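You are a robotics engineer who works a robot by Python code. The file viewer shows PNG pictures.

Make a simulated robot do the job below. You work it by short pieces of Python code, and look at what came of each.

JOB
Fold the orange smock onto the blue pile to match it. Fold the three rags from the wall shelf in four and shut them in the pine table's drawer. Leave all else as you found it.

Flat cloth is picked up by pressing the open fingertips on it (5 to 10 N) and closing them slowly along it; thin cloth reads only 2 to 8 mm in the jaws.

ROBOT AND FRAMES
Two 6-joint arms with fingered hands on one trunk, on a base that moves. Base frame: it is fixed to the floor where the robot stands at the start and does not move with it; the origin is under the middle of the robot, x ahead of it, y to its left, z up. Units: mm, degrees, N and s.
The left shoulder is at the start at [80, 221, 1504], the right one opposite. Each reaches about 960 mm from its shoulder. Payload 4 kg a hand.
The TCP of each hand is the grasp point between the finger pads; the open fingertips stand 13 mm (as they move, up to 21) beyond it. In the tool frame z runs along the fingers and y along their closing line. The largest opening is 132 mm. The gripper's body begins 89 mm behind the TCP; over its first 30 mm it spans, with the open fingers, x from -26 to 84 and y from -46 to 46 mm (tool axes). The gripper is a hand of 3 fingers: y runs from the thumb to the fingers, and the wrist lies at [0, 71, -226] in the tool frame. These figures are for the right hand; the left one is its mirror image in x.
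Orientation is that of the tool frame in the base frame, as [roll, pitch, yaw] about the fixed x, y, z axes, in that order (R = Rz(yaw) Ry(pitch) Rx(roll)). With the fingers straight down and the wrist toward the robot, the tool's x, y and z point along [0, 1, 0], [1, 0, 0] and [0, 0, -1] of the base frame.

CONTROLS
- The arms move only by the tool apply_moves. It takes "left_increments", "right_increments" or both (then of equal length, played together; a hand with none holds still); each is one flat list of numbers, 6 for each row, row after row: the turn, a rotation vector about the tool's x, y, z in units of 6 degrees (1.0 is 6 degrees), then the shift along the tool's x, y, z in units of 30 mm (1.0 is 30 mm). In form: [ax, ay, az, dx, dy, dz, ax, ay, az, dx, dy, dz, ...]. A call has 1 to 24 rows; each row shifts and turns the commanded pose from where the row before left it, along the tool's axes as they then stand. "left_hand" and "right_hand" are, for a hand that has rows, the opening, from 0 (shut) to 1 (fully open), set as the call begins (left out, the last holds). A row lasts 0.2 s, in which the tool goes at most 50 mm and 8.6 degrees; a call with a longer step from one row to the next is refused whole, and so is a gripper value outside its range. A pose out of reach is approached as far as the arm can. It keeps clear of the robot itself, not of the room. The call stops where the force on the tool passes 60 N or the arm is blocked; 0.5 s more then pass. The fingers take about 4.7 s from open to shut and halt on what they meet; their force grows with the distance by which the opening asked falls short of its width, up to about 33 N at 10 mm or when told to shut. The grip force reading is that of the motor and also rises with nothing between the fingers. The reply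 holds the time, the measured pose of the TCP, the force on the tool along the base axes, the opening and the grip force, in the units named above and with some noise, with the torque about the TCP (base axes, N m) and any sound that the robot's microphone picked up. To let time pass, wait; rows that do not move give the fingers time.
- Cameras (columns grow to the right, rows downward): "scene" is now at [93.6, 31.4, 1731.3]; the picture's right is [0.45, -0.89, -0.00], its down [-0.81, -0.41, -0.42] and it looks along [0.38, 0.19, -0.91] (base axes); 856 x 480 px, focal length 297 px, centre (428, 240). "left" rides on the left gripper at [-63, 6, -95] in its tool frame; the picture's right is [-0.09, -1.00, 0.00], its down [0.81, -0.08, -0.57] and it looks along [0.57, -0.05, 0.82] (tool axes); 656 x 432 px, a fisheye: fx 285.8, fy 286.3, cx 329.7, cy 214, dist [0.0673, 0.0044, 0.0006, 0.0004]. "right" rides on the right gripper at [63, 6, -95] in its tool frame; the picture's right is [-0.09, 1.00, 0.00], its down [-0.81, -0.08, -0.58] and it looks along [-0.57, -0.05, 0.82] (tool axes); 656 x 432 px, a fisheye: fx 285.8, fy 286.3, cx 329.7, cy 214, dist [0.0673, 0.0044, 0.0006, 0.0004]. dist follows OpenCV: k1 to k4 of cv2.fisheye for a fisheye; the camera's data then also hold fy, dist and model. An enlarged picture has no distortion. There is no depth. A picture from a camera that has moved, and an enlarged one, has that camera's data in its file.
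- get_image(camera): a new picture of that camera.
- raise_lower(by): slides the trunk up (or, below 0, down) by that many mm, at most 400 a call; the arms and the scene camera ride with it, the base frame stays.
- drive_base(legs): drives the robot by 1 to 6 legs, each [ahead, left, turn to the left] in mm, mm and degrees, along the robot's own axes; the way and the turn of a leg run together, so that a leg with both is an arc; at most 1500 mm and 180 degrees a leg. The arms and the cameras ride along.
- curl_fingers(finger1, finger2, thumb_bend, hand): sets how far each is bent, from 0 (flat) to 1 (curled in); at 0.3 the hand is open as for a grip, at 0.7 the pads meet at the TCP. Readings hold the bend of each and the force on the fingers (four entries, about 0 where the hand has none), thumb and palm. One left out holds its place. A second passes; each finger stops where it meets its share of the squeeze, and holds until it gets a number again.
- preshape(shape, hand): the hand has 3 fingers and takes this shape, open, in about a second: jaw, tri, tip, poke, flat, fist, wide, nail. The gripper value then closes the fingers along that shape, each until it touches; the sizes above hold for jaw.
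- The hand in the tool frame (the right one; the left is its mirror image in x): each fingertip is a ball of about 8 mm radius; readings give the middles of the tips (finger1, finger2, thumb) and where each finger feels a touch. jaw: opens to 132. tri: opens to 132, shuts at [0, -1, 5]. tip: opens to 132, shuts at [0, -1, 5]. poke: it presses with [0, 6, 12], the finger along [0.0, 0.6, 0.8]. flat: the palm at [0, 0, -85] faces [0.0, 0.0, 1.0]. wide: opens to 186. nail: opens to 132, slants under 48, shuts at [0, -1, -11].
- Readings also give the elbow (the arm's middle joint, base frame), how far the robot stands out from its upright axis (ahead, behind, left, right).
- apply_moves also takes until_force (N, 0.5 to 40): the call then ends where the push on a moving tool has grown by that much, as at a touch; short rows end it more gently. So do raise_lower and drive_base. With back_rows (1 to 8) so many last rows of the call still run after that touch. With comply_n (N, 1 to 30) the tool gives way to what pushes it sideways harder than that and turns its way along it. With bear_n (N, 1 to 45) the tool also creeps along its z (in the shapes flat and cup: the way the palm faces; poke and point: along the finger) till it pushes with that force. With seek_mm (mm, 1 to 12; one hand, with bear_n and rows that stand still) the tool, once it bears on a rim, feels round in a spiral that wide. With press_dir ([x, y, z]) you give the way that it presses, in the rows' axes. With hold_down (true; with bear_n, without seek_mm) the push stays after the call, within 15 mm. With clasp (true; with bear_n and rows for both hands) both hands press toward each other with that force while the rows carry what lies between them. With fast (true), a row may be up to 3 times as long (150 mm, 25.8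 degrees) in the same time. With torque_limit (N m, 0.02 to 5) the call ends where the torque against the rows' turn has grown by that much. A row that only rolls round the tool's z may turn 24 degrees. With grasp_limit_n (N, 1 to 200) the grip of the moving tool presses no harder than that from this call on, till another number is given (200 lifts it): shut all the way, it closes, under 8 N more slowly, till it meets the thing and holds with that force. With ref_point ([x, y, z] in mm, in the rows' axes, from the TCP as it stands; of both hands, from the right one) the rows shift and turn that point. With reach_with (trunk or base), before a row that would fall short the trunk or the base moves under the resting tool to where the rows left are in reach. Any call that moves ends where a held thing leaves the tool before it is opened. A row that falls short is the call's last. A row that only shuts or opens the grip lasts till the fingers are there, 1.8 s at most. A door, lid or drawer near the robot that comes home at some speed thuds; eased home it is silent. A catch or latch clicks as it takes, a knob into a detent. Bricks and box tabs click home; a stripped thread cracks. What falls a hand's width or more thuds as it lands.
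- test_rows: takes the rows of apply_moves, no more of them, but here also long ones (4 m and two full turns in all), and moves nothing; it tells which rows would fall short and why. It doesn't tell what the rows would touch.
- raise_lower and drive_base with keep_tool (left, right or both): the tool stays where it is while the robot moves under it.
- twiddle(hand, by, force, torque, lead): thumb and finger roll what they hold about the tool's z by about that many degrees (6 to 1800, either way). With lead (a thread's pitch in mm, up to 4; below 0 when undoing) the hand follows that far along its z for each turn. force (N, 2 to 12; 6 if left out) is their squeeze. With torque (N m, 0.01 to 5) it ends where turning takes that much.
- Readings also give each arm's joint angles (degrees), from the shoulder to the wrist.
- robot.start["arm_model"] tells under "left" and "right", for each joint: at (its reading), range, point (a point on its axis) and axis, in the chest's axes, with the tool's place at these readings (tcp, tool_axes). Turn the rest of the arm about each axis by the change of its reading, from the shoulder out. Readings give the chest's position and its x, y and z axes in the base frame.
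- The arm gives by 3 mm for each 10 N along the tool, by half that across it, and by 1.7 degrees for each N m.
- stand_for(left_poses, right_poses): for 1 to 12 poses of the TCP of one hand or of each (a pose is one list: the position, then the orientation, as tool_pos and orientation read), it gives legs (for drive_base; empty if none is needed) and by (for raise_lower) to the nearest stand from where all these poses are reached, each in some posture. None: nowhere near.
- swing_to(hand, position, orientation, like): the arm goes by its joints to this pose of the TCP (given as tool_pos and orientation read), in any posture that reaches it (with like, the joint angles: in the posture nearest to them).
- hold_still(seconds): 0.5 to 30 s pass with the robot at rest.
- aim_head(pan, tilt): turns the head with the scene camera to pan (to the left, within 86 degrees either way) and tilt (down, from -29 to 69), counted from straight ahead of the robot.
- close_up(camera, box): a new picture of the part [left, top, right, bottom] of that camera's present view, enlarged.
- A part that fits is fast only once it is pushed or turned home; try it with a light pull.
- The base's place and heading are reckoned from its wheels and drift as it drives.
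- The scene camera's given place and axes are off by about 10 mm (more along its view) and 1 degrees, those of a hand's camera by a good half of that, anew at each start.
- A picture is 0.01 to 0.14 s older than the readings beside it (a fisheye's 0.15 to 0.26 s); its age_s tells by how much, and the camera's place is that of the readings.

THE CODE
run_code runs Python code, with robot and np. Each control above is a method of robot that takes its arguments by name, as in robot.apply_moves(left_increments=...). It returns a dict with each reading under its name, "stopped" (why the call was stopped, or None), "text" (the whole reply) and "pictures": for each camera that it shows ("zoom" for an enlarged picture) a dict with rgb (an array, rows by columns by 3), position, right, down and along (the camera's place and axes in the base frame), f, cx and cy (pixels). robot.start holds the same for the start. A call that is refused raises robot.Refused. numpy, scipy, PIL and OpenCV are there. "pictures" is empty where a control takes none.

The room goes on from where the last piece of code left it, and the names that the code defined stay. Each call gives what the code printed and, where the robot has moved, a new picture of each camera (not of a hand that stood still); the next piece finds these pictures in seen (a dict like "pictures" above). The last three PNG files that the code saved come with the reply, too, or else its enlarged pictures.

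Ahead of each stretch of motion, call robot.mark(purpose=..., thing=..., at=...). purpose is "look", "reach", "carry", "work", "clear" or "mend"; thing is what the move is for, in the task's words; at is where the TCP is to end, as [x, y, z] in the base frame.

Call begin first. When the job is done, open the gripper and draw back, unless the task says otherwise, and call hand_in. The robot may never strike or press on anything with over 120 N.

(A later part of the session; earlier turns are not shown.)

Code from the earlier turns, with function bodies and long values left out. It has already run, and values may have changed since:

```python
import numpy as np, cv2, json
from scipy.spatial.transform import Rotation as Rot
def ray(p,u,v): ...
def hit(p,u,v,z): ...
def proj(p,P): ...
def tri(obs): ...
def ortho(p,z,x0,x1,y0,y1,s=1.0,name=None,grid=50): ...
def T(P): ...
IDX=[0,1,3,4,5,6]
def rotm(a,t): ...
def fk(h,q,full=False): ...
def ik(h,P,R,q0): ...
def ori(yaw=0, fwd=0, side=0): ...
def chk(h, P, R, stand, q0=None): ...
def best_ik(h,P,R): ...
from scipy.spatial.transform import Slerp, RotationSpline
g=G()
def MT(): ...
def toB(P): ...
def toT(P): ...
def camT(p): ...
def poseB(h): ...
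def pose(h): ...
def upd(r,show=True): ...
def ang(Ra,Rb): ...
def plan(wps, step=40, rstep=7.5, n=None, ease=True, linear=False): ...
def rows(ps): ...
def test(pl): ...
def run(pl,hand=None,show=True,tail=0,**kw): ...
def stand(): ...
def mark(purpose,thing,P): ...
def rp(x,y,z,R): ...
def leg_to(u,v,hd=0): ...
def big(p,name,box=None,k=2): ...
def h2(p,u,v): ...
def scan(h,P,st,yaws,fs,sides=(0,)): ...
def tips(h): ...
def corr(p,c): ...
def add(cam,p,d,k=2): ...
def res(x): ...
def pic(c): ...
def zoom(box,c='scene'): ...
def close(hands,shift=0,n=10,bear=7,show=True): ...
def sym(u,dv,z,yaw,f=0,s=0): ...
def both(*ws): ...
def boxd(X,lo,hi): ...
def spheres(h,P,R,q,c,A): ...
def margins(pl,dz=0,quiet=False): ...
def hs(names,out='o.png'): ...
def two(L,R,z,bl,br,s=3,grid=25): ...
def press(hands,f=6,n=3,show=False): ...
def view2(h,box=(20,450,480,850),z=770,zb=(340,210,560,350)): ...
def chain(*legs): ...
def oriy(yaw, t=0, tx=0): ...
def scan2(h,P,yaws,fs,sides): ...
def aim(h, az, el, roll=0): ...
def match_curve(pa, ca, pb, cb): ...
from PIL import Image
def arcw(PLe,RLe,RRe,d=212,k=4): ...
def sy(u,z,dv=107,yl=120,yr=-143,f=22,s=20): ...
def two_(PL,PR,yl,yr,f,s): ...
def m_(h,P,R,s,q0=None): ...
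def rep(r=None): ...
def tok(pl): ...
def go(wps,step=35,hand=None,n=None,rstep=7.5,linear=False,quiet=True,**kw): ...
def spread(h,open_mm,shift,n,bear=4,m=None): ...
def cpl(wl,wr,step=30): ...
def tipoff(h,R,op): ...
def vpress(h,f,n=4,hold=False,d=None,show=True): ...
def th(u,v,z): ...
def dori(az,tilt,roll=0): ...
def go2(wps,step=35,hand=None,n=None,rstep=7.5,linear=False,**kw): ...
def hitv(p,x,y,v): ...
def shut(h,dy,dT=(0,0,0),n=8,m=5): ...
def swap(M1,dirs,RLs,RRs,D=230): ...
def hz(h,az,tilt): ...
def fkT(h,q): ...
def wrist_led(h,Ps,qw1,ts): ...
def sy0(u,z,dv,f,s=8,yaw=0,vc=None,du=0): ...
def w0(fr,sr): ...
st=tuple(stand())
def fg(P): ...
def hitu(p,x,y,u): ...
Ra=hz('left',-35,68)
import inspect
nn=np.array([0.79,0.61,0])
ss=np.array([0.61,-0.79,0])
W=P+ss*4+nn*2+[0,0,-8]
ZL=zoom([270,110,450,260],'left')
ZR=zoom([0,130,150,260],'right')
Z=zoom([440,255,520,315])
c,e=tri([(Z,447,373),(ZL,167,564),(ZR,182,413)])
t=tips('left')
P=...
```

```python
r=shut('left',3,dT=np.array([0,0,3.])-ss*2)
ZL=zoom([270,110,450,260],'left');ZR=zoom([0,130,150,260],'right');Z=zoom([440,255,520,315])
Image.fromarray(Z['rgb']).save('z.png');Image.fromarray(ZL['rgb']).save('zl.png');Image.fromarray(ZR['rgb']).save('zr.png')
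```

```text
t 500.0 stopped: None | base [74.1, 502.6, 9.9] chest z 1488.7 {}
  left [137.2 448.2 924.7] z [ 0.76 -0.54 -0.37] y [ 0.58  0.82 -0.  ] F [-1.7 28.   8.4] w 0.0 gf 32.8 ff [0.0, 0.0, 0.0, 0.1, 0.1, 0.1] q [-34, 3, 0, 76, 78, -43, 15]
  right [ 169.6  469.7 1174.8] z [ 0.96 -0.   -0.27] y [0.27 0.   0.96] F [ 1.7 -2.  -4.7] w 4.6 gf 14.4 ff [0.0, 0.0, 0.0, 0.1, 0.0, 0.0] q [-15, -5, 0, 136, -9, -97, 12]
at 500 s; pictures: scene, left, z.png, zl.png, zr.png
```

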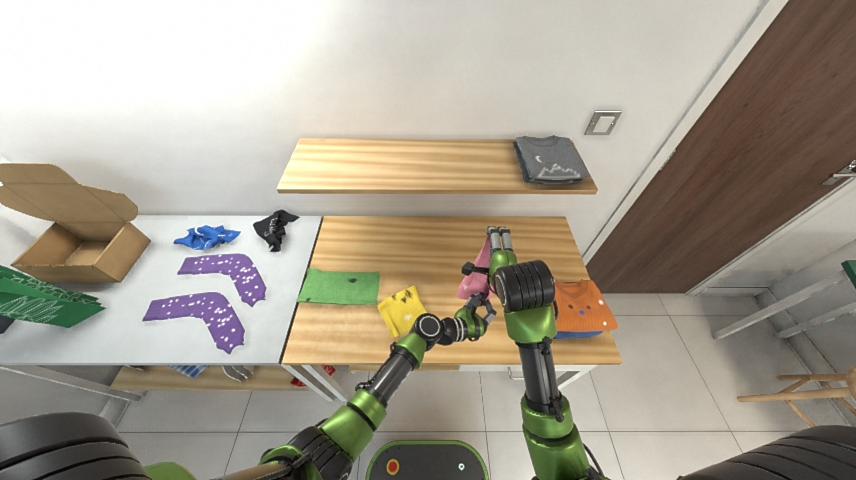

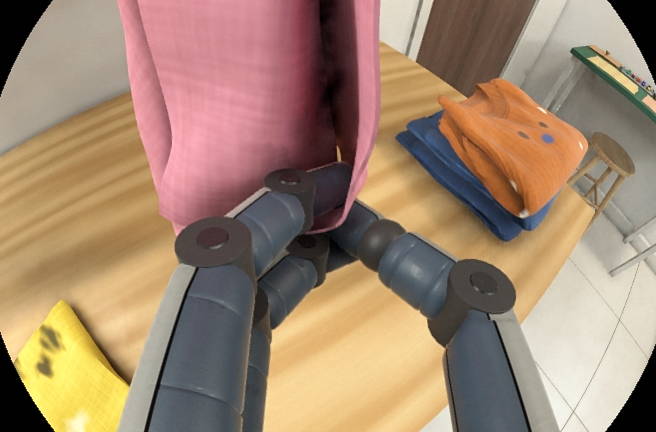

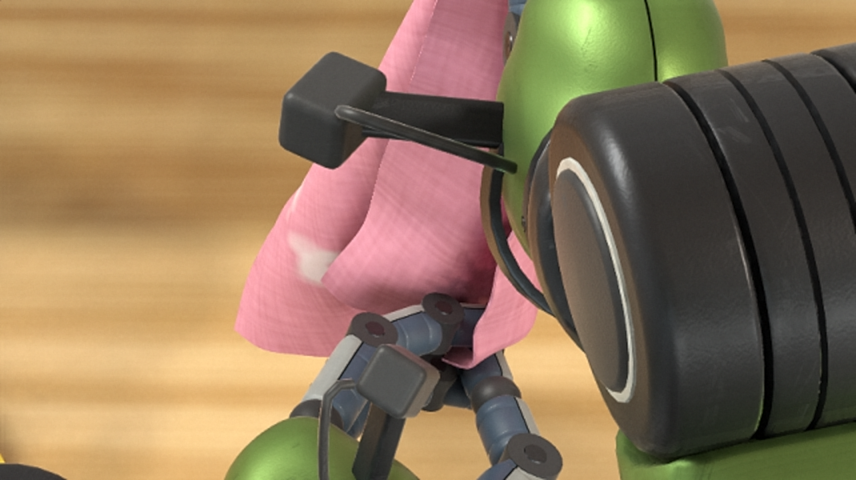

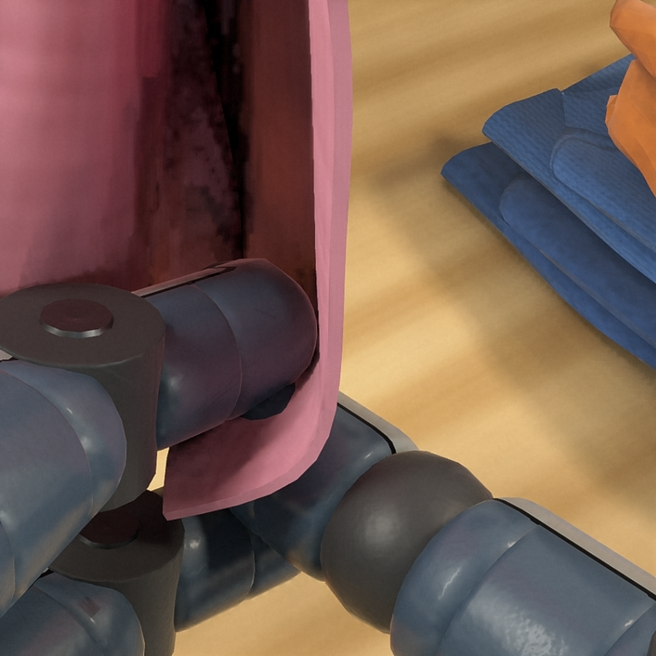

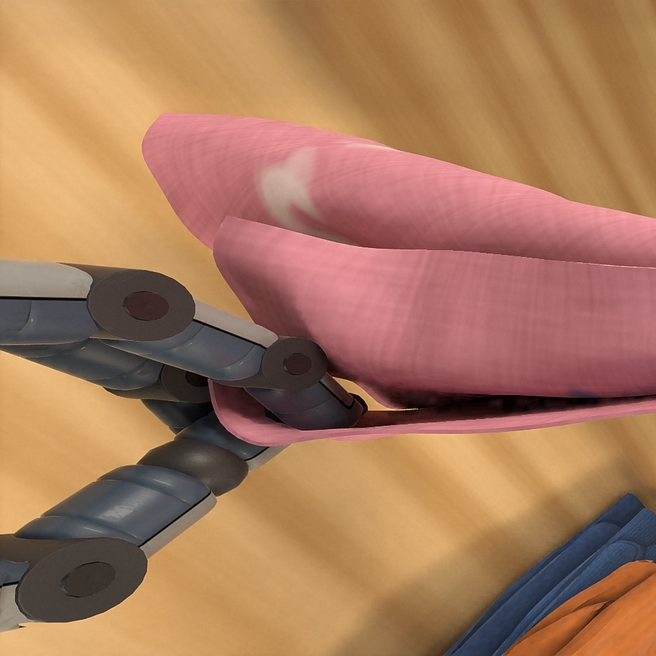

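```python
r=robot.hold_still(seconds=0.5);print(r['text']);upd(r)
ZL=zoom([280,150,400,270],'left');Image.fromarray(ZL['rgb']).save('zl.png')
```

```text
time: 504.3
left_tool_pos: [624.3, 423.1, 924.8]
left_orientation: [-179.7, 68.3, 154.3]
left_force: [-1.7, -0.5, 0.4]
left_mean force: [-1.66, -0.47, 0.57]
left_moment: [0.1, 0.03, 0.16]
left_gripper_width: 0.0
left_grip_force: 33.1
left_shape: jaw
left_bend: [0.71, 0.76, 0.7]
left_finger forces: [0.1, 0.0, 0.0, 0.1, 0.0, 0.0]
left_fingertips: [[-12.2, 3.6, 7.0], [12.4, -5.6, 1.2], [0.0, 5.2, -0.1]]
left_joint angles: [-33.8, 2.7, 0.0, 75.5, 78.5, -43.0, 14.5]
left_elbow: [167.0, 711.0, 1116.0]
right_tool_pos: [652.5, 449.9, 1174.8]
right_orientation: [105.7, 0.1, 99.1]
right_force: [0.8, -1.7, -4.7]
right_mean force: [1.2, -1.6, -4.82]
right_moment: [0.14, -0.52, 0.23]
right_gripper_width: 4.6
right_grip_force: 15.0
right_shape: jaw
right_bend: [0.67, 0.67, 0.71]
right_finger forces: [0.0, 0.0, 0.1, 0.0, 0.0, 0.0]
right_fingertips: [[11.9, 14.6, 4.1], [-10.6, 13.9, 3.3], [0.0, 2.8, -0.4]]
right_joint angles: [-14.6, -5.1, 0.0, 135.5, -8.8, -97.0, 11.7]
right_elbow: [196.0, 301.0, 1112.0]
trunk travel left (down, up): [-741.0, 99.0]
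robot x, y, heading: [74.1, 502.6, 9.9]
stands out: [580.0, 290.0, 320.0, 310.0]
chest position: [77.3, 502.6, 1488.7]
chest axes: [[0.9851, 0.1718, -0.0016], [-0.1718, 0.9851, 0.0004], [0.0016, -0.0001, 1.0]]
head pan, tilt: [0.0, 52.0]
t 504.3 stopped: None | base [74.1, 502.6, 9.9] chest z 1488.7 {}
  left [137.6 448.  924.8] z [ 0.76 -0.54 -0.37] y [ 0.58  0.82 -0.  ] F [-1.8 -0.2  0.4] w 0.0 gf 33.1 ff [0.1, 0.0, 0.0, 0.1, 0.0, 0.0] q [-34, 3, 0, 76, 78, -43, 14]
  right [ 169.8  469.8 1174.8] z [ 0.96 -0.   -0.27] y [0.27 0.   0.96] F [ 0.5 -1.8 -4.7] w 4.6 gf 15.0 ff [0.0, 0.0, 0.1, 0.0, 0.0, 0.0] q [-15, -5, 0, 136, -9, -97, 12]
at 504 s; pictures: scene, zl.png
```

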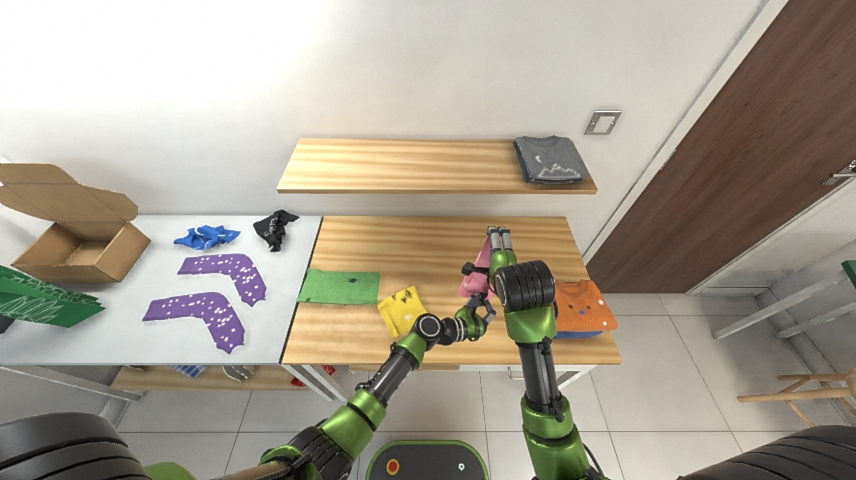

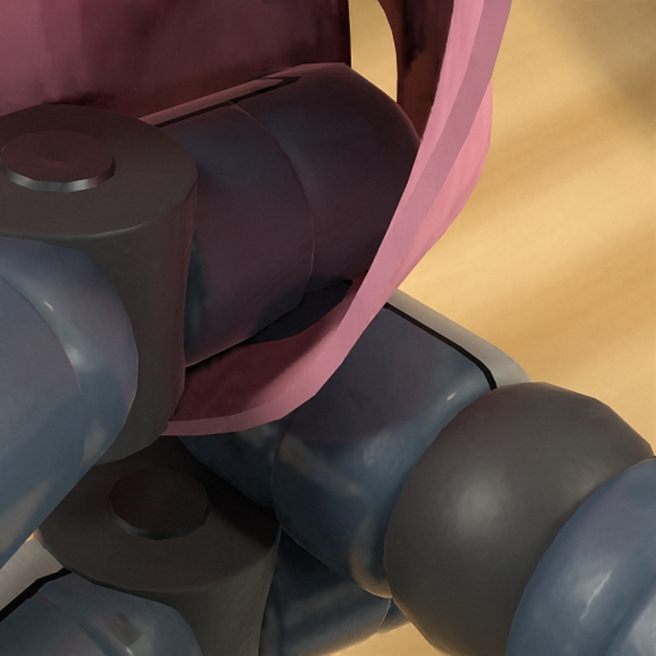

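```python
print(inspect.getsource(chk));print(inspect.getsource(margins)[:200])
VC=435
for zc in (1489,1400):
  s_=(st[0],st[1],zc)
  print('== chest',zc)
  for (u,z) in [(250,1045),(310,1040),(230,950),(172,885),(220,830),(285,787)]:
    row=[]
    for yaw in(-180,-165,-150):
        for f in (0,20,40):
            m,q=m_('right',(u,VC-122,z),ori(yaw,f,6),s_,[0,25,90,30,-80,150]);row.append('%4d'%m)
        row.append('|')
    row.append('  L:')
    for yaw in(0,15):
        for f in (0,20,40,55):
            m,q=m_('left',(u,VC+122,z),ori(yaw,f,-6),s_);row.append('%4d'%m)
        row.append('|')
    print((u,z),' '.join(row))
```

```text
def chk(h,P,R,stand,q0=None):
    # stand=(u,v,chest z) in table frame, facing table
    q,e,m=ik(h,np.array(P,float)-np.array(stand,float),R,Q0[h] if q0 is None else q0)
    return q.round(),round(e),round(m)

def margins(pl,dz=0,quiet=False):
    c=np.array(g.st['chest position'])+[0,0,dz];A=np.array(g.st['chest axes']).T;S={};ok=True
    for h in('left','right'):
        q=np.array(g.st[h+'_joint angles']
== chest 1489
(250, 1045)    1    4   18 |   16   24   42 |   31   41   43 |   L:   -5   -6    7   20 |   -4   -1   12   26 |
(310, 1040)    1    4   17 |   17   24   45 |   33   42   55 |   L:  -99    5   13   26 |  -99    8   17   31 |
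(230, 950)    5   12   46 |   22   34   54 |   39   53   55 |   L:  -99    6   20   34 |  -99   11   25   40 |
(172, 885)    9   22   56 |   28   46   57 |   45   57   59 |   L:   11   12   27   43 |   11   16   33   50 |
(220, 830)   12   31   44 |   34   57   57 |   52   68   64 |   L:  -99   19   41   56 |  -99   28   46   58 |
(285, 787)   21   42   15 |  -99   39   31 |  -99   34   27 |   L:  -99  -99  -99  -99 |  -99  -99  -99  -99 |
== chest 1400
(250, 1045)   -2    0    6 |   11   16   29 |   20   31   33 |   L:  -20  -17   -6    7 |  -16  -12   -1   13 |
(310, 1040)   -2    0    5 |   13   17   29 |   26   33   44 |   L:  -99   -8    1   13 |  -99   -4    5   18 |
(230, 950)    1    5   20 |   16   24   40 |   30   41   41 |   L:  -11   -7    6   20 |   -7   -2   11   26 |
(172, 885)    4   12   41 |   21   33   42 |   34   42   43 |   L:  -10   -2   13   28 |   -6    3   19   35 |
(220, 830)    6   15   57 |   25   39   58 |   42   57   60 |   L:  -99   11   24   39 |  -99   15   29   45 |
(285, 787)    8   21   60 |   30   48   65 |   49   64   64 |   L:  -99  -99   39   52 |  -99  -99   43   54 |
at 504 s; pictures: none, as the robot has not moved
```

```python
for zc in (1430,1390,1350):
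  s_=(st[0],st[1],zc)
  print('== chest',zc)
  for (u,z) in [(270,1045),(230,994),(185,950),(127,885),(180,850),(252,787),(265,787)]:
    row=[]
    for yaw in(-180,-165):
        for f in (10,20,30,45):
            m,q=m_('right',(u,VC-122,z),ori(yaw,f,6),s_,[0,25,90,30,-80,150]);row.append('%4d'%m)
        row.append('|')
    row.append('  L:')
    for yaw in(0,10):
        for f in (20,30,45,56):
            m,q=m_('left',(u,VC+122,z),ori(yaw,f,-6),s_);row.append('%4d'%m)
        row.append('|')
    print((u,z),' '.join(row))
```

```text
== chest 1430
(270, 1045)   -1    1    3   13 |   15   19   24   38 |   L:  -11   -7    4   14 |   -8   -4    7   17 |
(230, 994)    2    4    8   26 |   18   23   30   38 |   L:   -9   -3    8   19 |   -6    0   12   23 |
(185, 950)    5    8   15   38 |   22   29   36   39 |   L:   -7    0   13   24 |   -3    3   16   28 |
(127, 885)   11   18   32   43 |   30   39   39   44 |   L:    0    7   21   32 |    3   11   25   37 |
(180, 850)   11   19   34   55 |   32   42   52   56 |   L:    8   15   28   40 |   11   18   32   44 |
(252, 787)   16   27   56   28 |   40   54   67   46 |   L:  -99   33   45   52 |  -99   36   48   54 |
(265, 787)   16   27   57   26 |   41   54   64   44 |   L:  -99   24   45   49 |  -99   28   47   50 |
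== chest 1390
(270, 1045)   -2   -1    1    8 |   13   16   20   33 |   L:  -16  -12   -2    8 |  -13   -8    2   12 |
(230, 994)    0    2    5   17 |   16   20   26   33 |   L:  -14   -9    2   13 |  -11   -6    6   17 |
(185, 950)    3    6   11   31 |   19   24   31   33 |   L:  -12   -6    6   17 |   -9   -2   10   22 |
(127, 885)    8   14   24   35 |   27   32   33   37 |   L:   -6    1   14   26 |   -3    5   19   31 |
(180, 850)    8   14   25   48 |   28   36   45   49 |   L:    2    9   22   33 |    5   12   26   38 |
(252, 787)   11   19   37   45 |   34   45   63   58 |   L:   24   26   37   48 |   25   28   40   52 |
(265, 787)   11   19   37   43 |   34   45   63   57 |   L:   10   28   38   49 |   21   30   41   53 |
== chest 1350
(270, 1045)   -3   -3   -1    4 |   10   13   16   27 |   L:  -20  -16   -7    3 |  -17  -13   -4    6 |
(230, 994)   -1    0    2   11 |   13   16   21   28 |   L:  -19  -14   -3    7 |  -16  -11    0   11 |
(185, 950)    1    3    7   22 |   16   21   26   27 |   L:  -18  -12    0   11 |  -14   -8    4   15 |
(127, 885)    6   10   18   29 |   23   27   27   30 |   L:  -12   -5    8   19 |   -8   -1   12   24 |
(180, 850)    6   10   19   41 |   24   31   39   42 |   L:   -4    2   15   27 |   -1    6   19   31 |
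(252, 787)    8   14   26   63 |   29   38   52   64 |   L:   14   18   30   41 |   16   21   33   45 |
(265, 787)    8   14   25   65 |   29   38   52   66 |   L:   17   20   31   42 |   18   22   34   45 |
at 504 s; pictures: none, as the robot has not moved
```

```python
PL0,RL0=pose('left');PR0,RR0=pose('right')
RLe=ori(0,57,-6)
sl=Slerp([0,1],Rot.from_matrix([RL0,RLe]))
RLs=[sl(t).as_matrix() for t in(0.25,0.5,0.75,1)]
dirs=[(-0.1,0.3,-0.95),(-0.05,0.68,-0.73),(0,0.92,-0.38),(0,1,0)]
for rolls,tilts in [((55,105,142,168),(68,58,50,45)),((55,105,142,168),(60,48,42,40))]:
    RRs=[ori(-a,f,s) for a,f,s in zip(rolls,tilts,(5,8,8,6))]
    W=swap((262,435,1137),dirs,RLs,RRs,D=234)
    pl=plan(W,step=30,rstep=7);print(len(pl['left']));margins(pl);print(tok(pl))
    print([int(np.linalg.norm(a[0]-b[0])) for a,b in zip(pl['left'],pl['right'])])
    q=np.array(g.st['right_joint angles'])[IDX]
    for P,R_ in pl['right'][1::2]:
        q,e,m=chk('right',P,R_,st,q);print(q.astype(int).tolist(),end=' ')
    print()
```

```text
29
left margins [68, 68, 68, 67, 65, 64, 62, 61, 60, 58, 56, 54, 51, 49, 47, 45, 42, 40, 37, 34, 31, 28, 24, 21, 17, 14, 11, 9] end q [-32, 25, 98, -4, -105, 31] shelf 112 table 157 dq 4
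right margins [11, 11, 11, 11, 12, 12, 13, 13, 14, 15, 16, 17, 18, 19, 19, 20, 21, 22, 23, 24, 24, 25, 26, 27, 28, 29, 31, 28] end q [16, 3, 115, 39, -40, 144] shelf 106 table 346 dq 8
arm-arm 67
True
[253, 252, 250, 247, 245, 243, 241, 238, 236, 235, 233, 232, 231, 231, 231, 232, 232, 233, 234, 234, 234, 235, 235, 234, 233, 231, 231, 232, 233]
[-14, -5, 135, -6, -97, 13] [-9, -4, 135, 4, -97, 19] [-3, -3, 135, 16, -96, 27] [2, -3, 134, 27, -94, 34] [7, -2, 132, 37, -91, 41] [11, -2, 130, 46, -88, 49] [14, -1, 129, 52, -84, 58] [16, -1, 127, 58, -80, 66] [18, 0, 125, 62, -74, 75] [19, 0, 123, 64, -68, 85] [20, 0, 122, 63, -62, 96] [20, 1, 120, 60, -55, 108] [18, 1, 118, 53, -47, 123] [17, 3, 116, 42, -42, 139] 
29
left margins [68, 68, 68, 67, 65, 64, 62, 61, 60, 58, 56, 54, 52, 50, 47, 45, 43, 40, 37, 34, 31, 28, 25, 21, 17, 14, 11, 9] end q [-32, 25, 98, -4, -105, 31] shelf 112 table 157 dq 4
right margins [11, 11, 11, 11, 12, 12, 12, 13, 14, 15, 17, 17, 18, 19, 20, 21, 22, 23, 23, 24, 24, 25, 26, 27, 28, 29, 26, 22] end q [16, 6, 115, 34, -47, 149] shelf 101 table 352 dq 7
arm-arm 69
True
[253, 252, 250, 248, 245, 243, 241, 239, 237, 235, 233, 232, 231, 231, 231, 232, 232, 233, 234, 234, 234, 235, 235, 234, 233, 231, 231, 232, 234]
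[-14, -4, 135, -6, -98, 13] [-9, -3, 135, 4, -100, 20] [-4, -1, 135, 15, -102, 29] [1, 1, 133, 26, -102, 38] [6, 2, 132, 37, -101, 47] [10, 3, 130, 45, -98, 56] [13, 4, 128, 50, -94, 66] [15, 5, 126, 55, -89, 76] [18, 5, 124, 58, -84, 86] [19, 5, 123, 59, -78, 96] [20, 5, 122, 57, -71, 107] [20, 5, 120, 53, -64, 118] [18, 5, 118, 46, -55, 131] [16, 6, 116, 37, -48, 145]
at 504 s; pictures: scene
```

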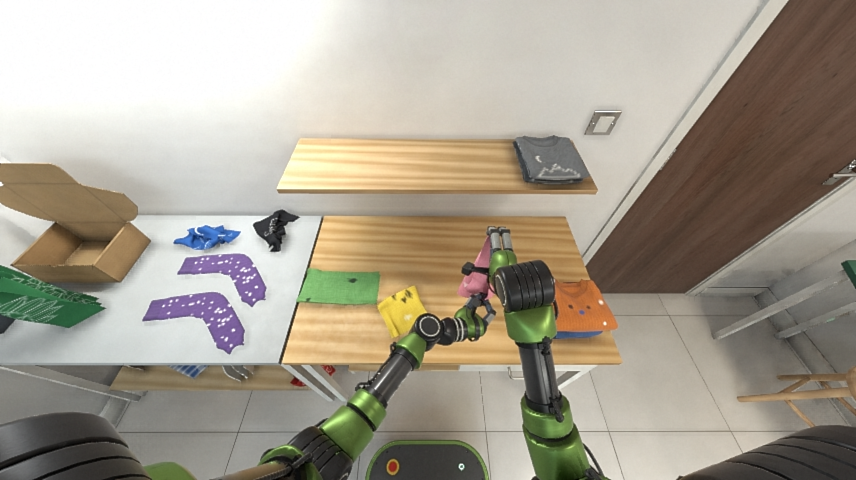

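```python
RRs=[ori(-a,f,s) for a,f,s in zip((55,105,142,168),(68,58,50,45),(5,8,8,6))]
W=swap((262,435,1137),dirs,RLs,RRs,D=234)
pl=plan(W,step=30,rstep=7)
mark('work','pink rag',(262,435,1137))
r=run({h:p[:11] for h,p in pl.items()})
```

```text
t 507.6 stopped: None | base [74.2, 502.6, 9.9] chest z 1488.7 {}
  left [170.3 489.9 962. ] z [ 0.76 -0.44 -0.47] y [0.6  0.74 0.29] F [-1.5 -0.5  0.4] w 0.0 gf 32.9 ff [0.0, 0.0, 0.0, 0.1, 0.0, 0.1] q [-30, 3, 0, 88, 47, -57, 34]
  right [ 193.1  417.3 1182.5] z [ 0.93  0.04 -0.38] y [ 0.21 -0.87  0.44] F [ 1.3 -1.3 -4.6] w 3.6 gf 14.8 ff [0.0, 0.1, 0.1, 0.0, 0.0, 0.0] q [9, -2, 0, 132, 42, -90, 44]
at 508 s; pictures: scene, right, left
```

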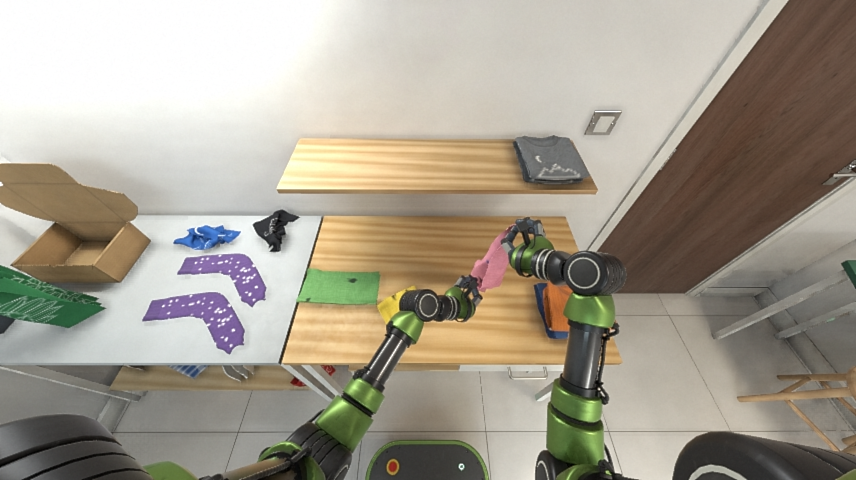

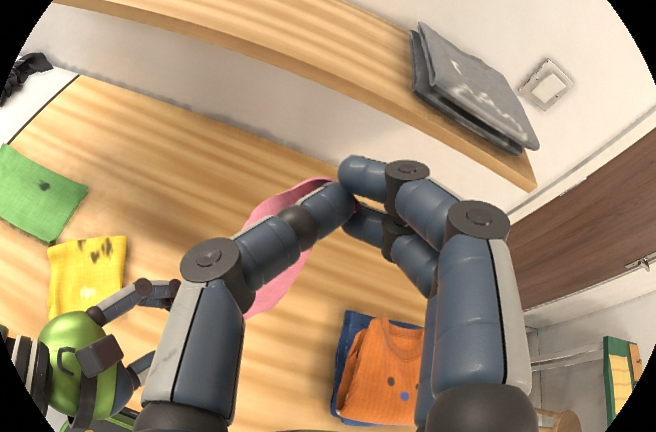

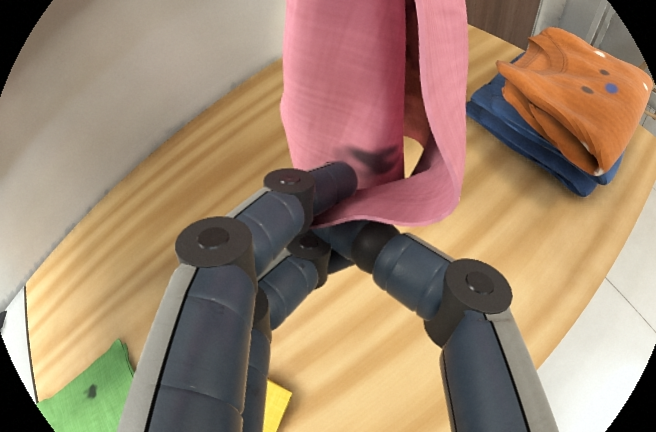

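```python
r=run({h:[pose(h)]+p[11:] for h,p in pl.items()})
Z=zoom([400,170,600,320]);Image.fromarray(Z['rgb']).save('z.png')
```

```text
t 514.1 stopped: None | base [74.1, 502.6, 9.9] chest z 1488.7 {}
  left [ 261.6  550.5 1136.7] z [ 0.84 -0.06 -0.54] y [0.55 0.09 0.83] F [-1.2 -0.8  0.8] w 0.0 gf 32.8 ff [0.0, 0.1, 0.0, 0.0, 0.1, 0.0] q [-33, 25, 0, 98, -4, -106, 32]
  right [ 261.6  317.1 1136.3] z [ 0.71  0.07 -0.7 ] y [-0.69 -0.13 -0.71] F [ 0.4 -0.7 -2.9] w 3.4 gf 14.2 ff [0.0, 0.0, 0.0, 0.0, 0.0, 0.1] q [16, 3, 0, 116, 38, -40, 144]
at 514 s; pictures: scene, right, left, z.png
```

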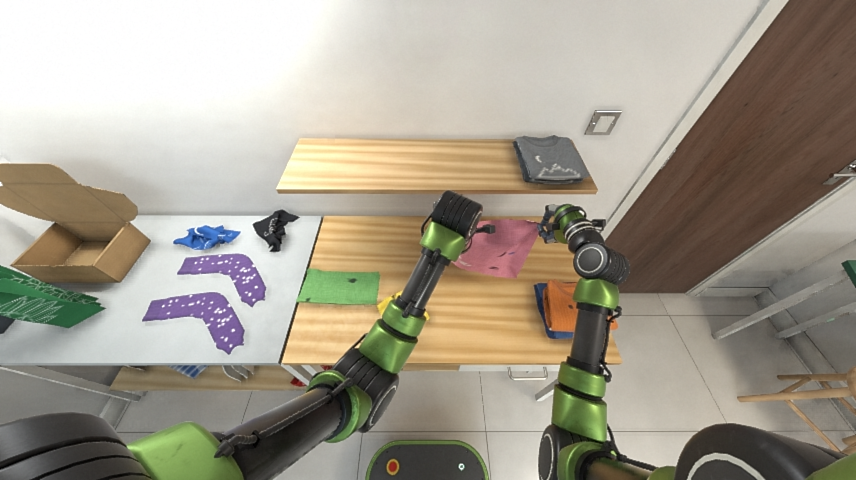

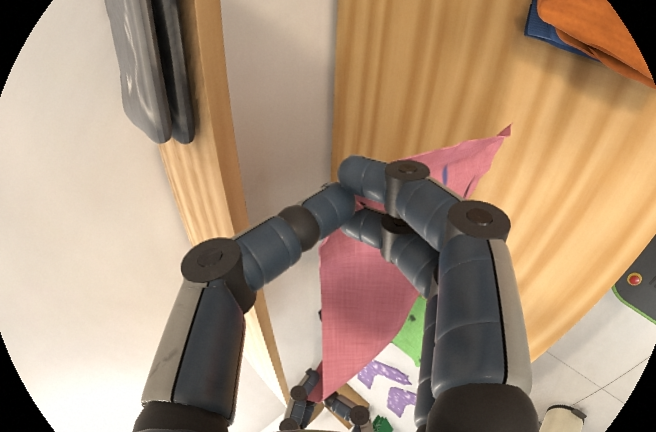

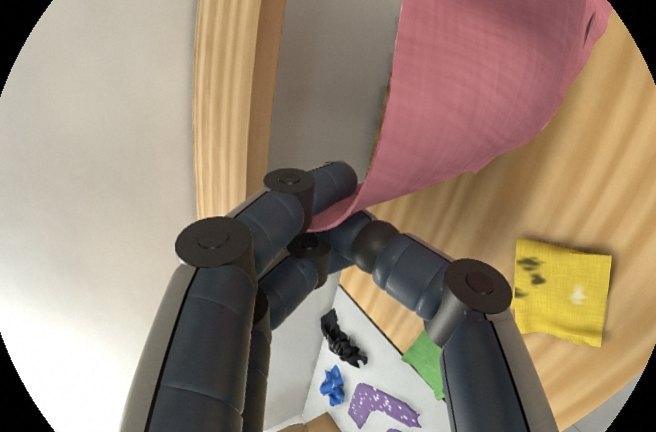

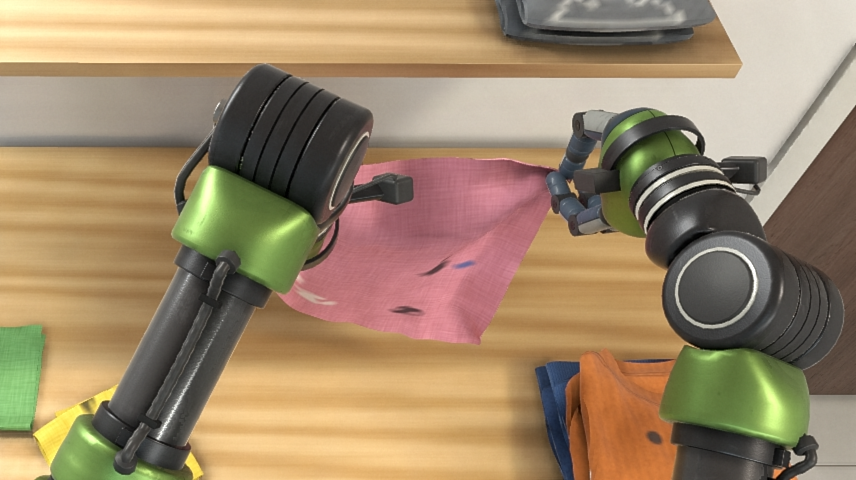

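```python
S=pic('scene');L=pic('left');R=pic('right');Z=zoom([400,170,600,320])
ZL=zoom([330,0,630,230],'left');ZR=zoom([300,100,540,400],'right')
Image.fromarray(Z['rgb']).save('z.png');Image.fromarray(ZL['rgb']).save('zl.png');Image.fromarray(ZR['rgb']).save('zr.png')
print(tri([(Z,480,344),(R,511,124)]))
print('top');match_curve(Z,[(380,162),(420,158),(470,158),(520,163)],R,[(322,240),(320,300),(322,350),(323,398)])
```

```text
(array([244.97305372, 330.17788945, 873.98102933]), [0.3686137647749634, 0.36861376477484836])
top
   [ 259.  470. 1136.] 0.0
   [ 275.  433. 1124.] 0.0
   [ 268.  394. 1132.] 0.0
   [ 235.  367. 1163.] 0.0
at 516 s; pictures: z.png, zl.png, zr.png
```

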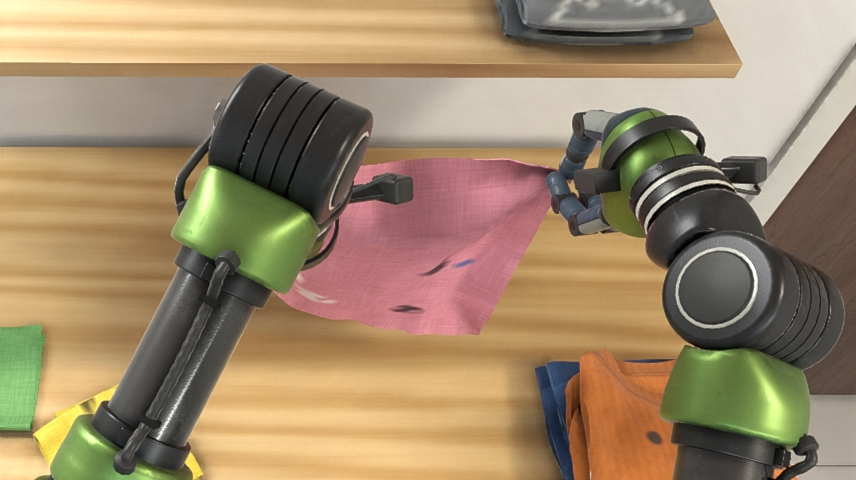

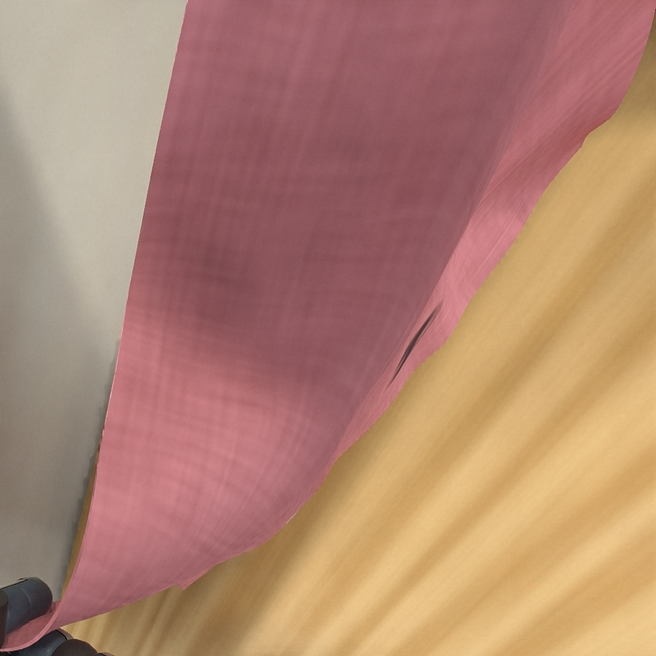

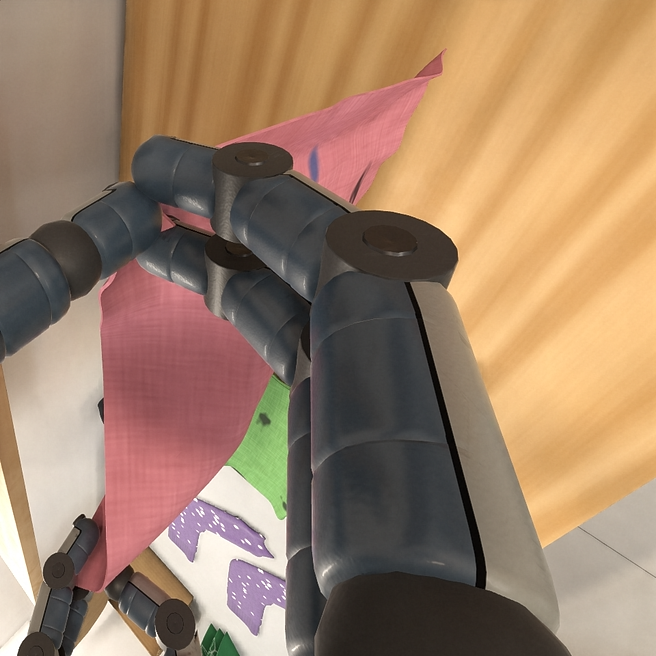

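```python
print(tri([(Z,480,335),(ZR,444,48)]))
for x,y in [(480,335),(440,333),(400,330),(350,322),(310,312),(280,293)]:print(hit(Z,x,y,872).round())
print('L corner',hit(ZL,183,588,875).round(),hit(ZL,183,588,865).round())
for x,y in [(183,588),(280,535),(340,455),(440,345),(530,215),(590,135),(650,60)]:print(hit(ZL,x,y,872).round())
print(proj(ZR,np.array([[262,550,1137.],[262,434,1137.]])))
```

```text
(array([259.39689239, 327.32002371, 869.76382425]), [1.4777930656692597, 1.4777930656692708])
[257. 327. 872.]
[259. 368. 872.]
[262. 409. 872.]
[272. 460. 872.]
[284. 501. 872.]
[308. 532. 872.]
L corner [341. 589. 875.] [346. 592. 865.]
[342. 590. 872.]
[287. 517. 872.]
[280. 457. 872.]
[266. 399. 872.]
[265. 350. 872.]
[262. 327. 872.]
[259. 310. 872.]
[[ 96.37982958 550.95761233]
 [100.03111613 449.58189556]]
at 516 s; pictures: none, as the robot has not moved
```

```python
VC=447
mark('work','pink rag',(125,VC,887))
r=upd(robot.raise_lower(by=-89));st=tuple(stand());print(st)
def pk(u,z,dv,fl,fr,vc=None,du=0,sl=-6,sr=-3,yr=-172,dz=0):
    vc=VC if vc is None else vc
    return ((u+du,vc+dv,z+dz),ori(0,fl,sl)),((u-du,vc-dv,z-dz),ori(yr,fr,sr))
W=both(pk(254,1027,120,57,44,vc=444,sr=2,yr=-169),pk(226,997,122,55,42,sr=0,yr=-170),pk(183,952,122,51,39),pk(126,887,122,45,35))
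pl=plan(W,step=18);margins(pl);print(tok(pl),len(pl['left']))
```

```text
t 517.4 stopped: None | base [74.2, 502.6, 9.9] chest z 1399.5 {}
  left [ 262.4  550.2 1048.5] z [ 0.84 -0.06 -0.54] y [0.54 0.09 0.83] F [-1.3 -1.6  0.9] w 0.0 gf 32.8 ff [0.1, 0.0, 0.0, 0.1, 0.1, 0.0] q [-33, 25, 0, 98, -4, -106, 32]
  right [ 261.6  317.1 1048.3] z [ 0.71  0.07 -0.7 ] y [-0.69 -0.13 -0.71] F [ 1.  -0.7 -2.5] w 3.4 gf 14.9 ff [0.0, 0.0, 0.0, 0.0, 0.0, 0.0] q [16, 3, 0, 116, 38, -40, 144]
(np.float64(-387.96574621493045), np.float64(613.8732246904606), np.float64(1399.5))
left margins [10, 11, 11, 12, 12, 12, 12, 12, 12, 13, 13, 14, 14, 15, 15] end q [-37, 5, 102, 2, -100, 37] shelf 98 table 100 dq 1
right margins [28, 28, 29, 30, 30, 29, 29, 29, 29, 29, 29, 30, 30, 31, 31] end q [16, -19, 115, 43, -30, 128] shelf 88 table 109 dq 2
arm-arm 103
True 16
at 518 s; pictures: scene, right, left
```

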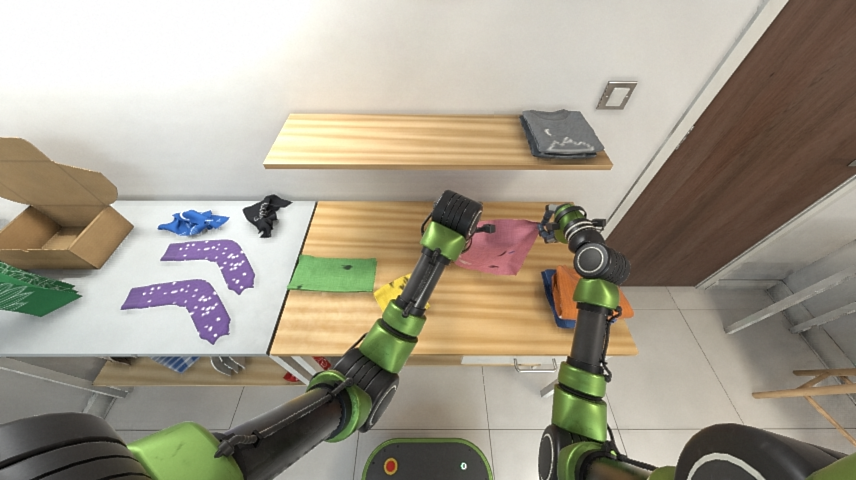

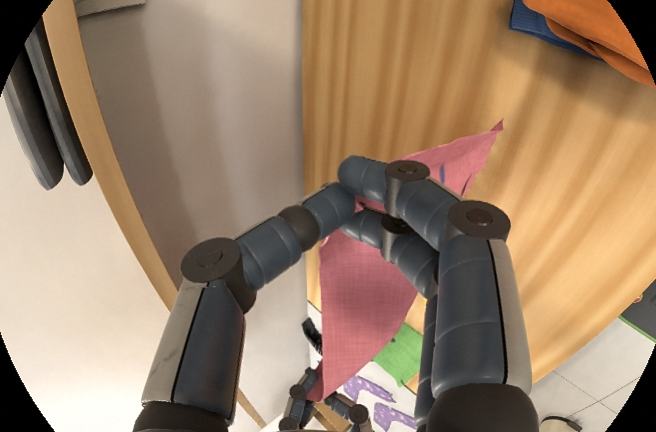

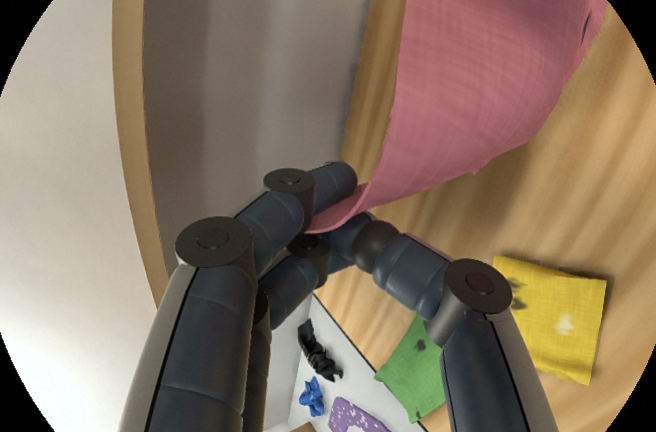

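```python
r=run(pl)
S=pic('scene');Z=zoom([420,210,580,330]);Image.fromarray(Z['rgb']).save('z.png');ortho(Z,762,60,380,260,640,2,'o.png',25);
```

```text
t 521.6 stopped: None | base [74.2, 502.6, 9.9] chest z 1399.5 {}
  left [125.7 570.2 886.1] z [ 0.71 -0.07 -0.7 ] y [0.71 0.08 0.7 ] F [-1.1 -0.9  0.5] w 0.0 gf 32.9 ff [0.1, 0.0, 0.0, 0.1, 0.1, 0.0] q [-37, 5, 0, 102, 2, -100, 37]
  right [125.5 326.  887.1] z [ 0.57 -0.04 -0.82] y [-0.81 -0.17 -0.56] F [ 0.3 -1.1 -2.4] w 3.4 gf 14.6 ff [0.0, 0.1, 0.0, 0.0, 0.0, 0.0] q [17, -19, 0, 116, 43, -30, 128]
at 522 s; pictures: scene, right, left, z.png, o.png
```

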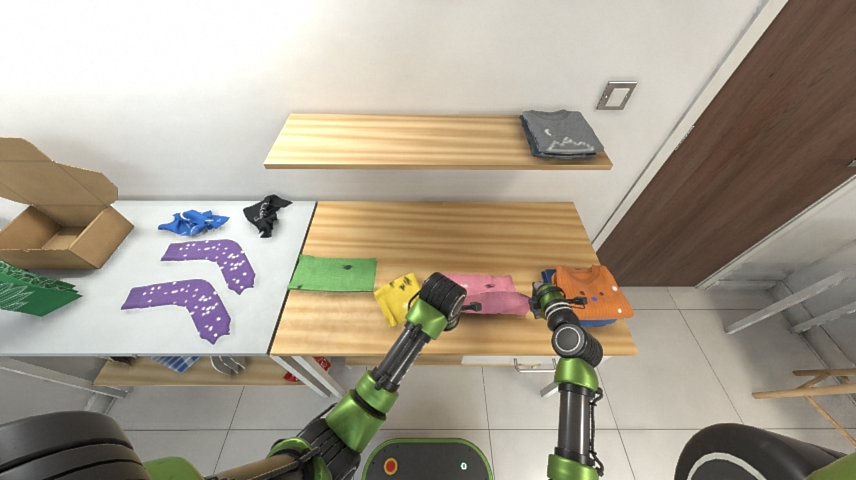

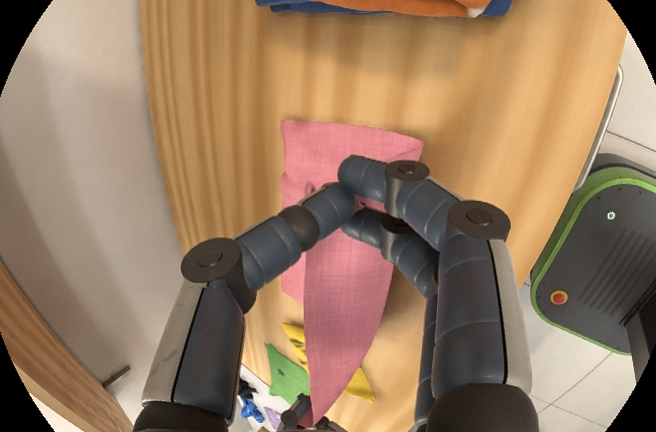

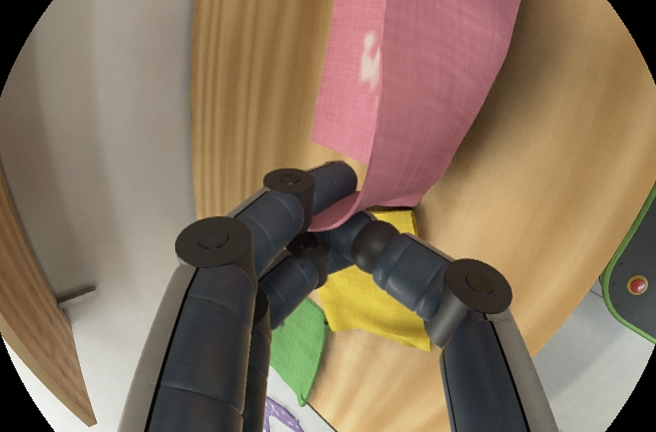

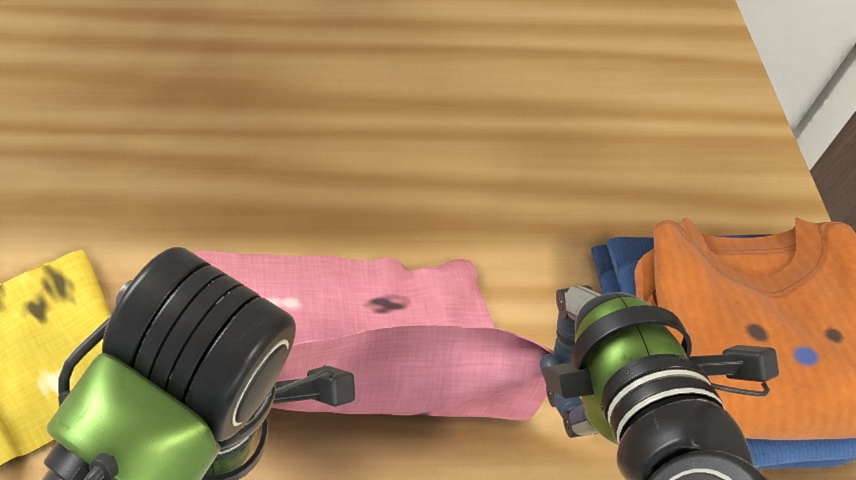

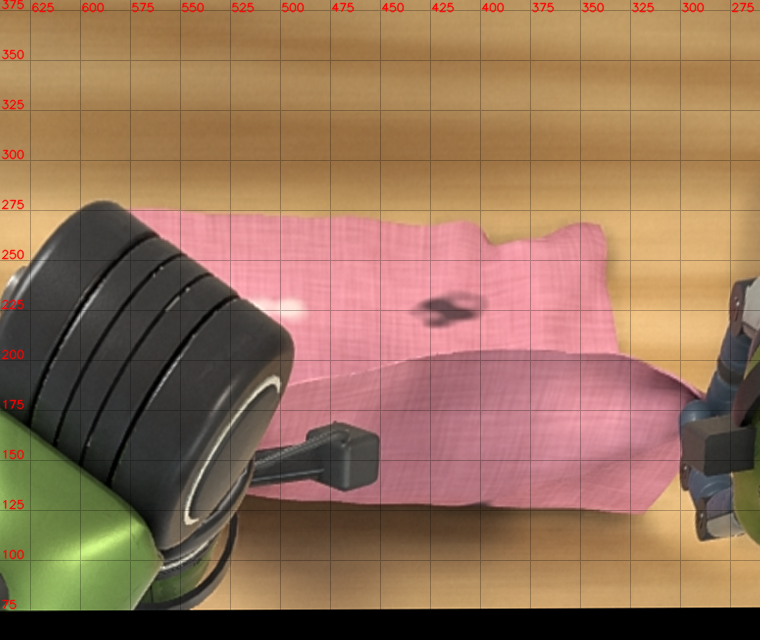

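```python
ZR=zoom([255,100,375,220],'right');ZL=zoom([280,60,430,220],'left');Z=zoom([480,262,530,300])
Image.fromarray(Z['rgb']).save('z.png');Image.fromarray(ZR['rgb']).save('zr.png')
L=pic('left');R=pic('right')
two(L,R,762,(100,320,480,640),(100,320,290,450),3,25)
```

```text
at 522 s; pictures: z.png, zr.png, o.png
```

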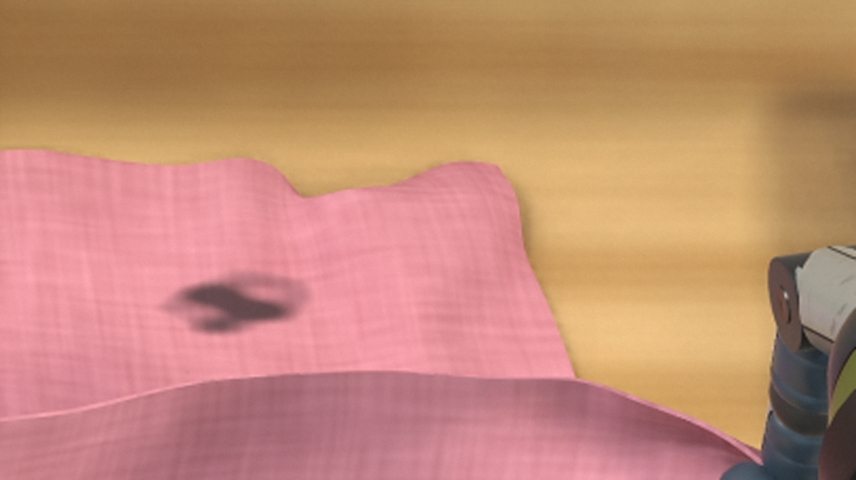

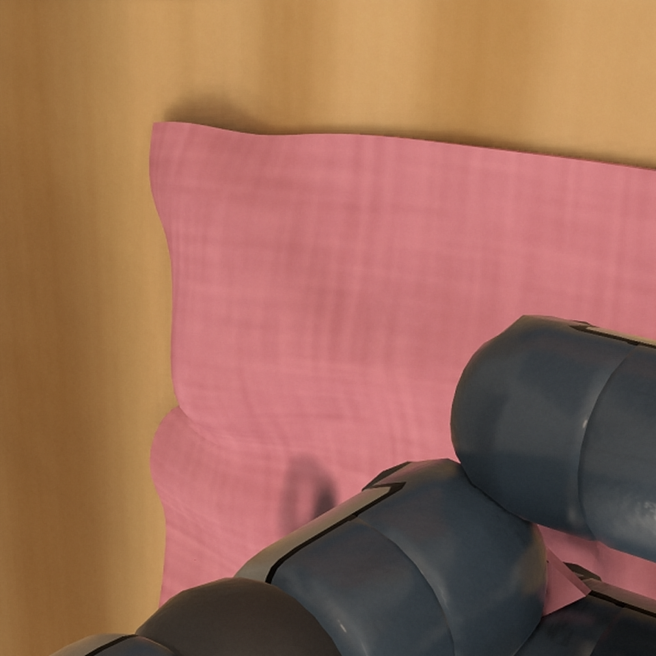

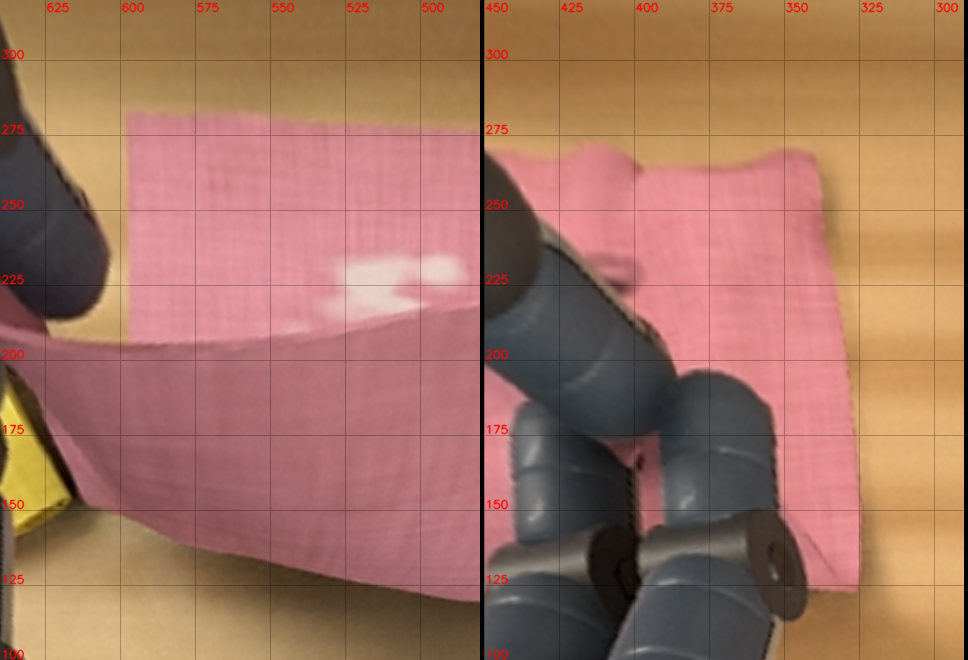

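```python
W=both(pk(168,878,122.5,38,30,vc=451,du=0),pk(205,852,122.5,31,25,vc=454,du=1),pk(233,818,122.5,25,21,vc=457,du=1),pk(246,788,122.5,22,20,vc=458,du=1))
pl=plan(W,step=16);margins(pl);print(tok(pl),len(pl['left']))
mark('work','pink rag',(246,458,788))
assert margins(pl,quiet=True) and tok(pl)
r=run(pl)
Z=zoom([420,230,560,330]);Image.fromarray(Z['rgb']).save('z.png')
L=pic('left');R=pic('right')
two(L,R,764,(100,320,480,640),(100,320,290,450),3,25)
```

```text
left margins [14, 13, 12, 10, 10, 10, 11, 12, 13, 15, 18, 20, 22] end q [-24, 38, 40, 12, -93, 21] shelf 111 table 27 dq 6
right margins [32, 33, 33, 29, 27, 25, 24, 23, 22, 21, 22, 23, 23] end q [9, 6, 81, 21, -30, 148] shelf 217 table 28 dq 4
arm-arm 104
True 14
t 524.8 stopped: None | base [74.1, 502.6, 9.9] chest z 1399.6 {}
  left [246.6 580.  788.5] z [ 0.38 -0.1  -0.92] y [0.93 0.03 0.37] F [-0.1 -0.1  0.6] w 0.0 gf 33.3 ff [0.0, 0.1, 0.0, 0.1, 0.0, 0.0] q [-24, 37, 0, 42, 12, -94, 21]
  right [244.3 335.5 788. ] z [ 0.34 -0.05 -0.94] y [-0.93 -0.16 -0.33] F [-0.  -0.9 -0.6] w 3.4 gf 14.4 ff [0.0, 0.1, 0.0, 0.1, 0.0, 0.0] q [9, 5, 0, 82, 22, -30, 148]
at 525 s; pictures: scene, right, left, z.png, o.png
```

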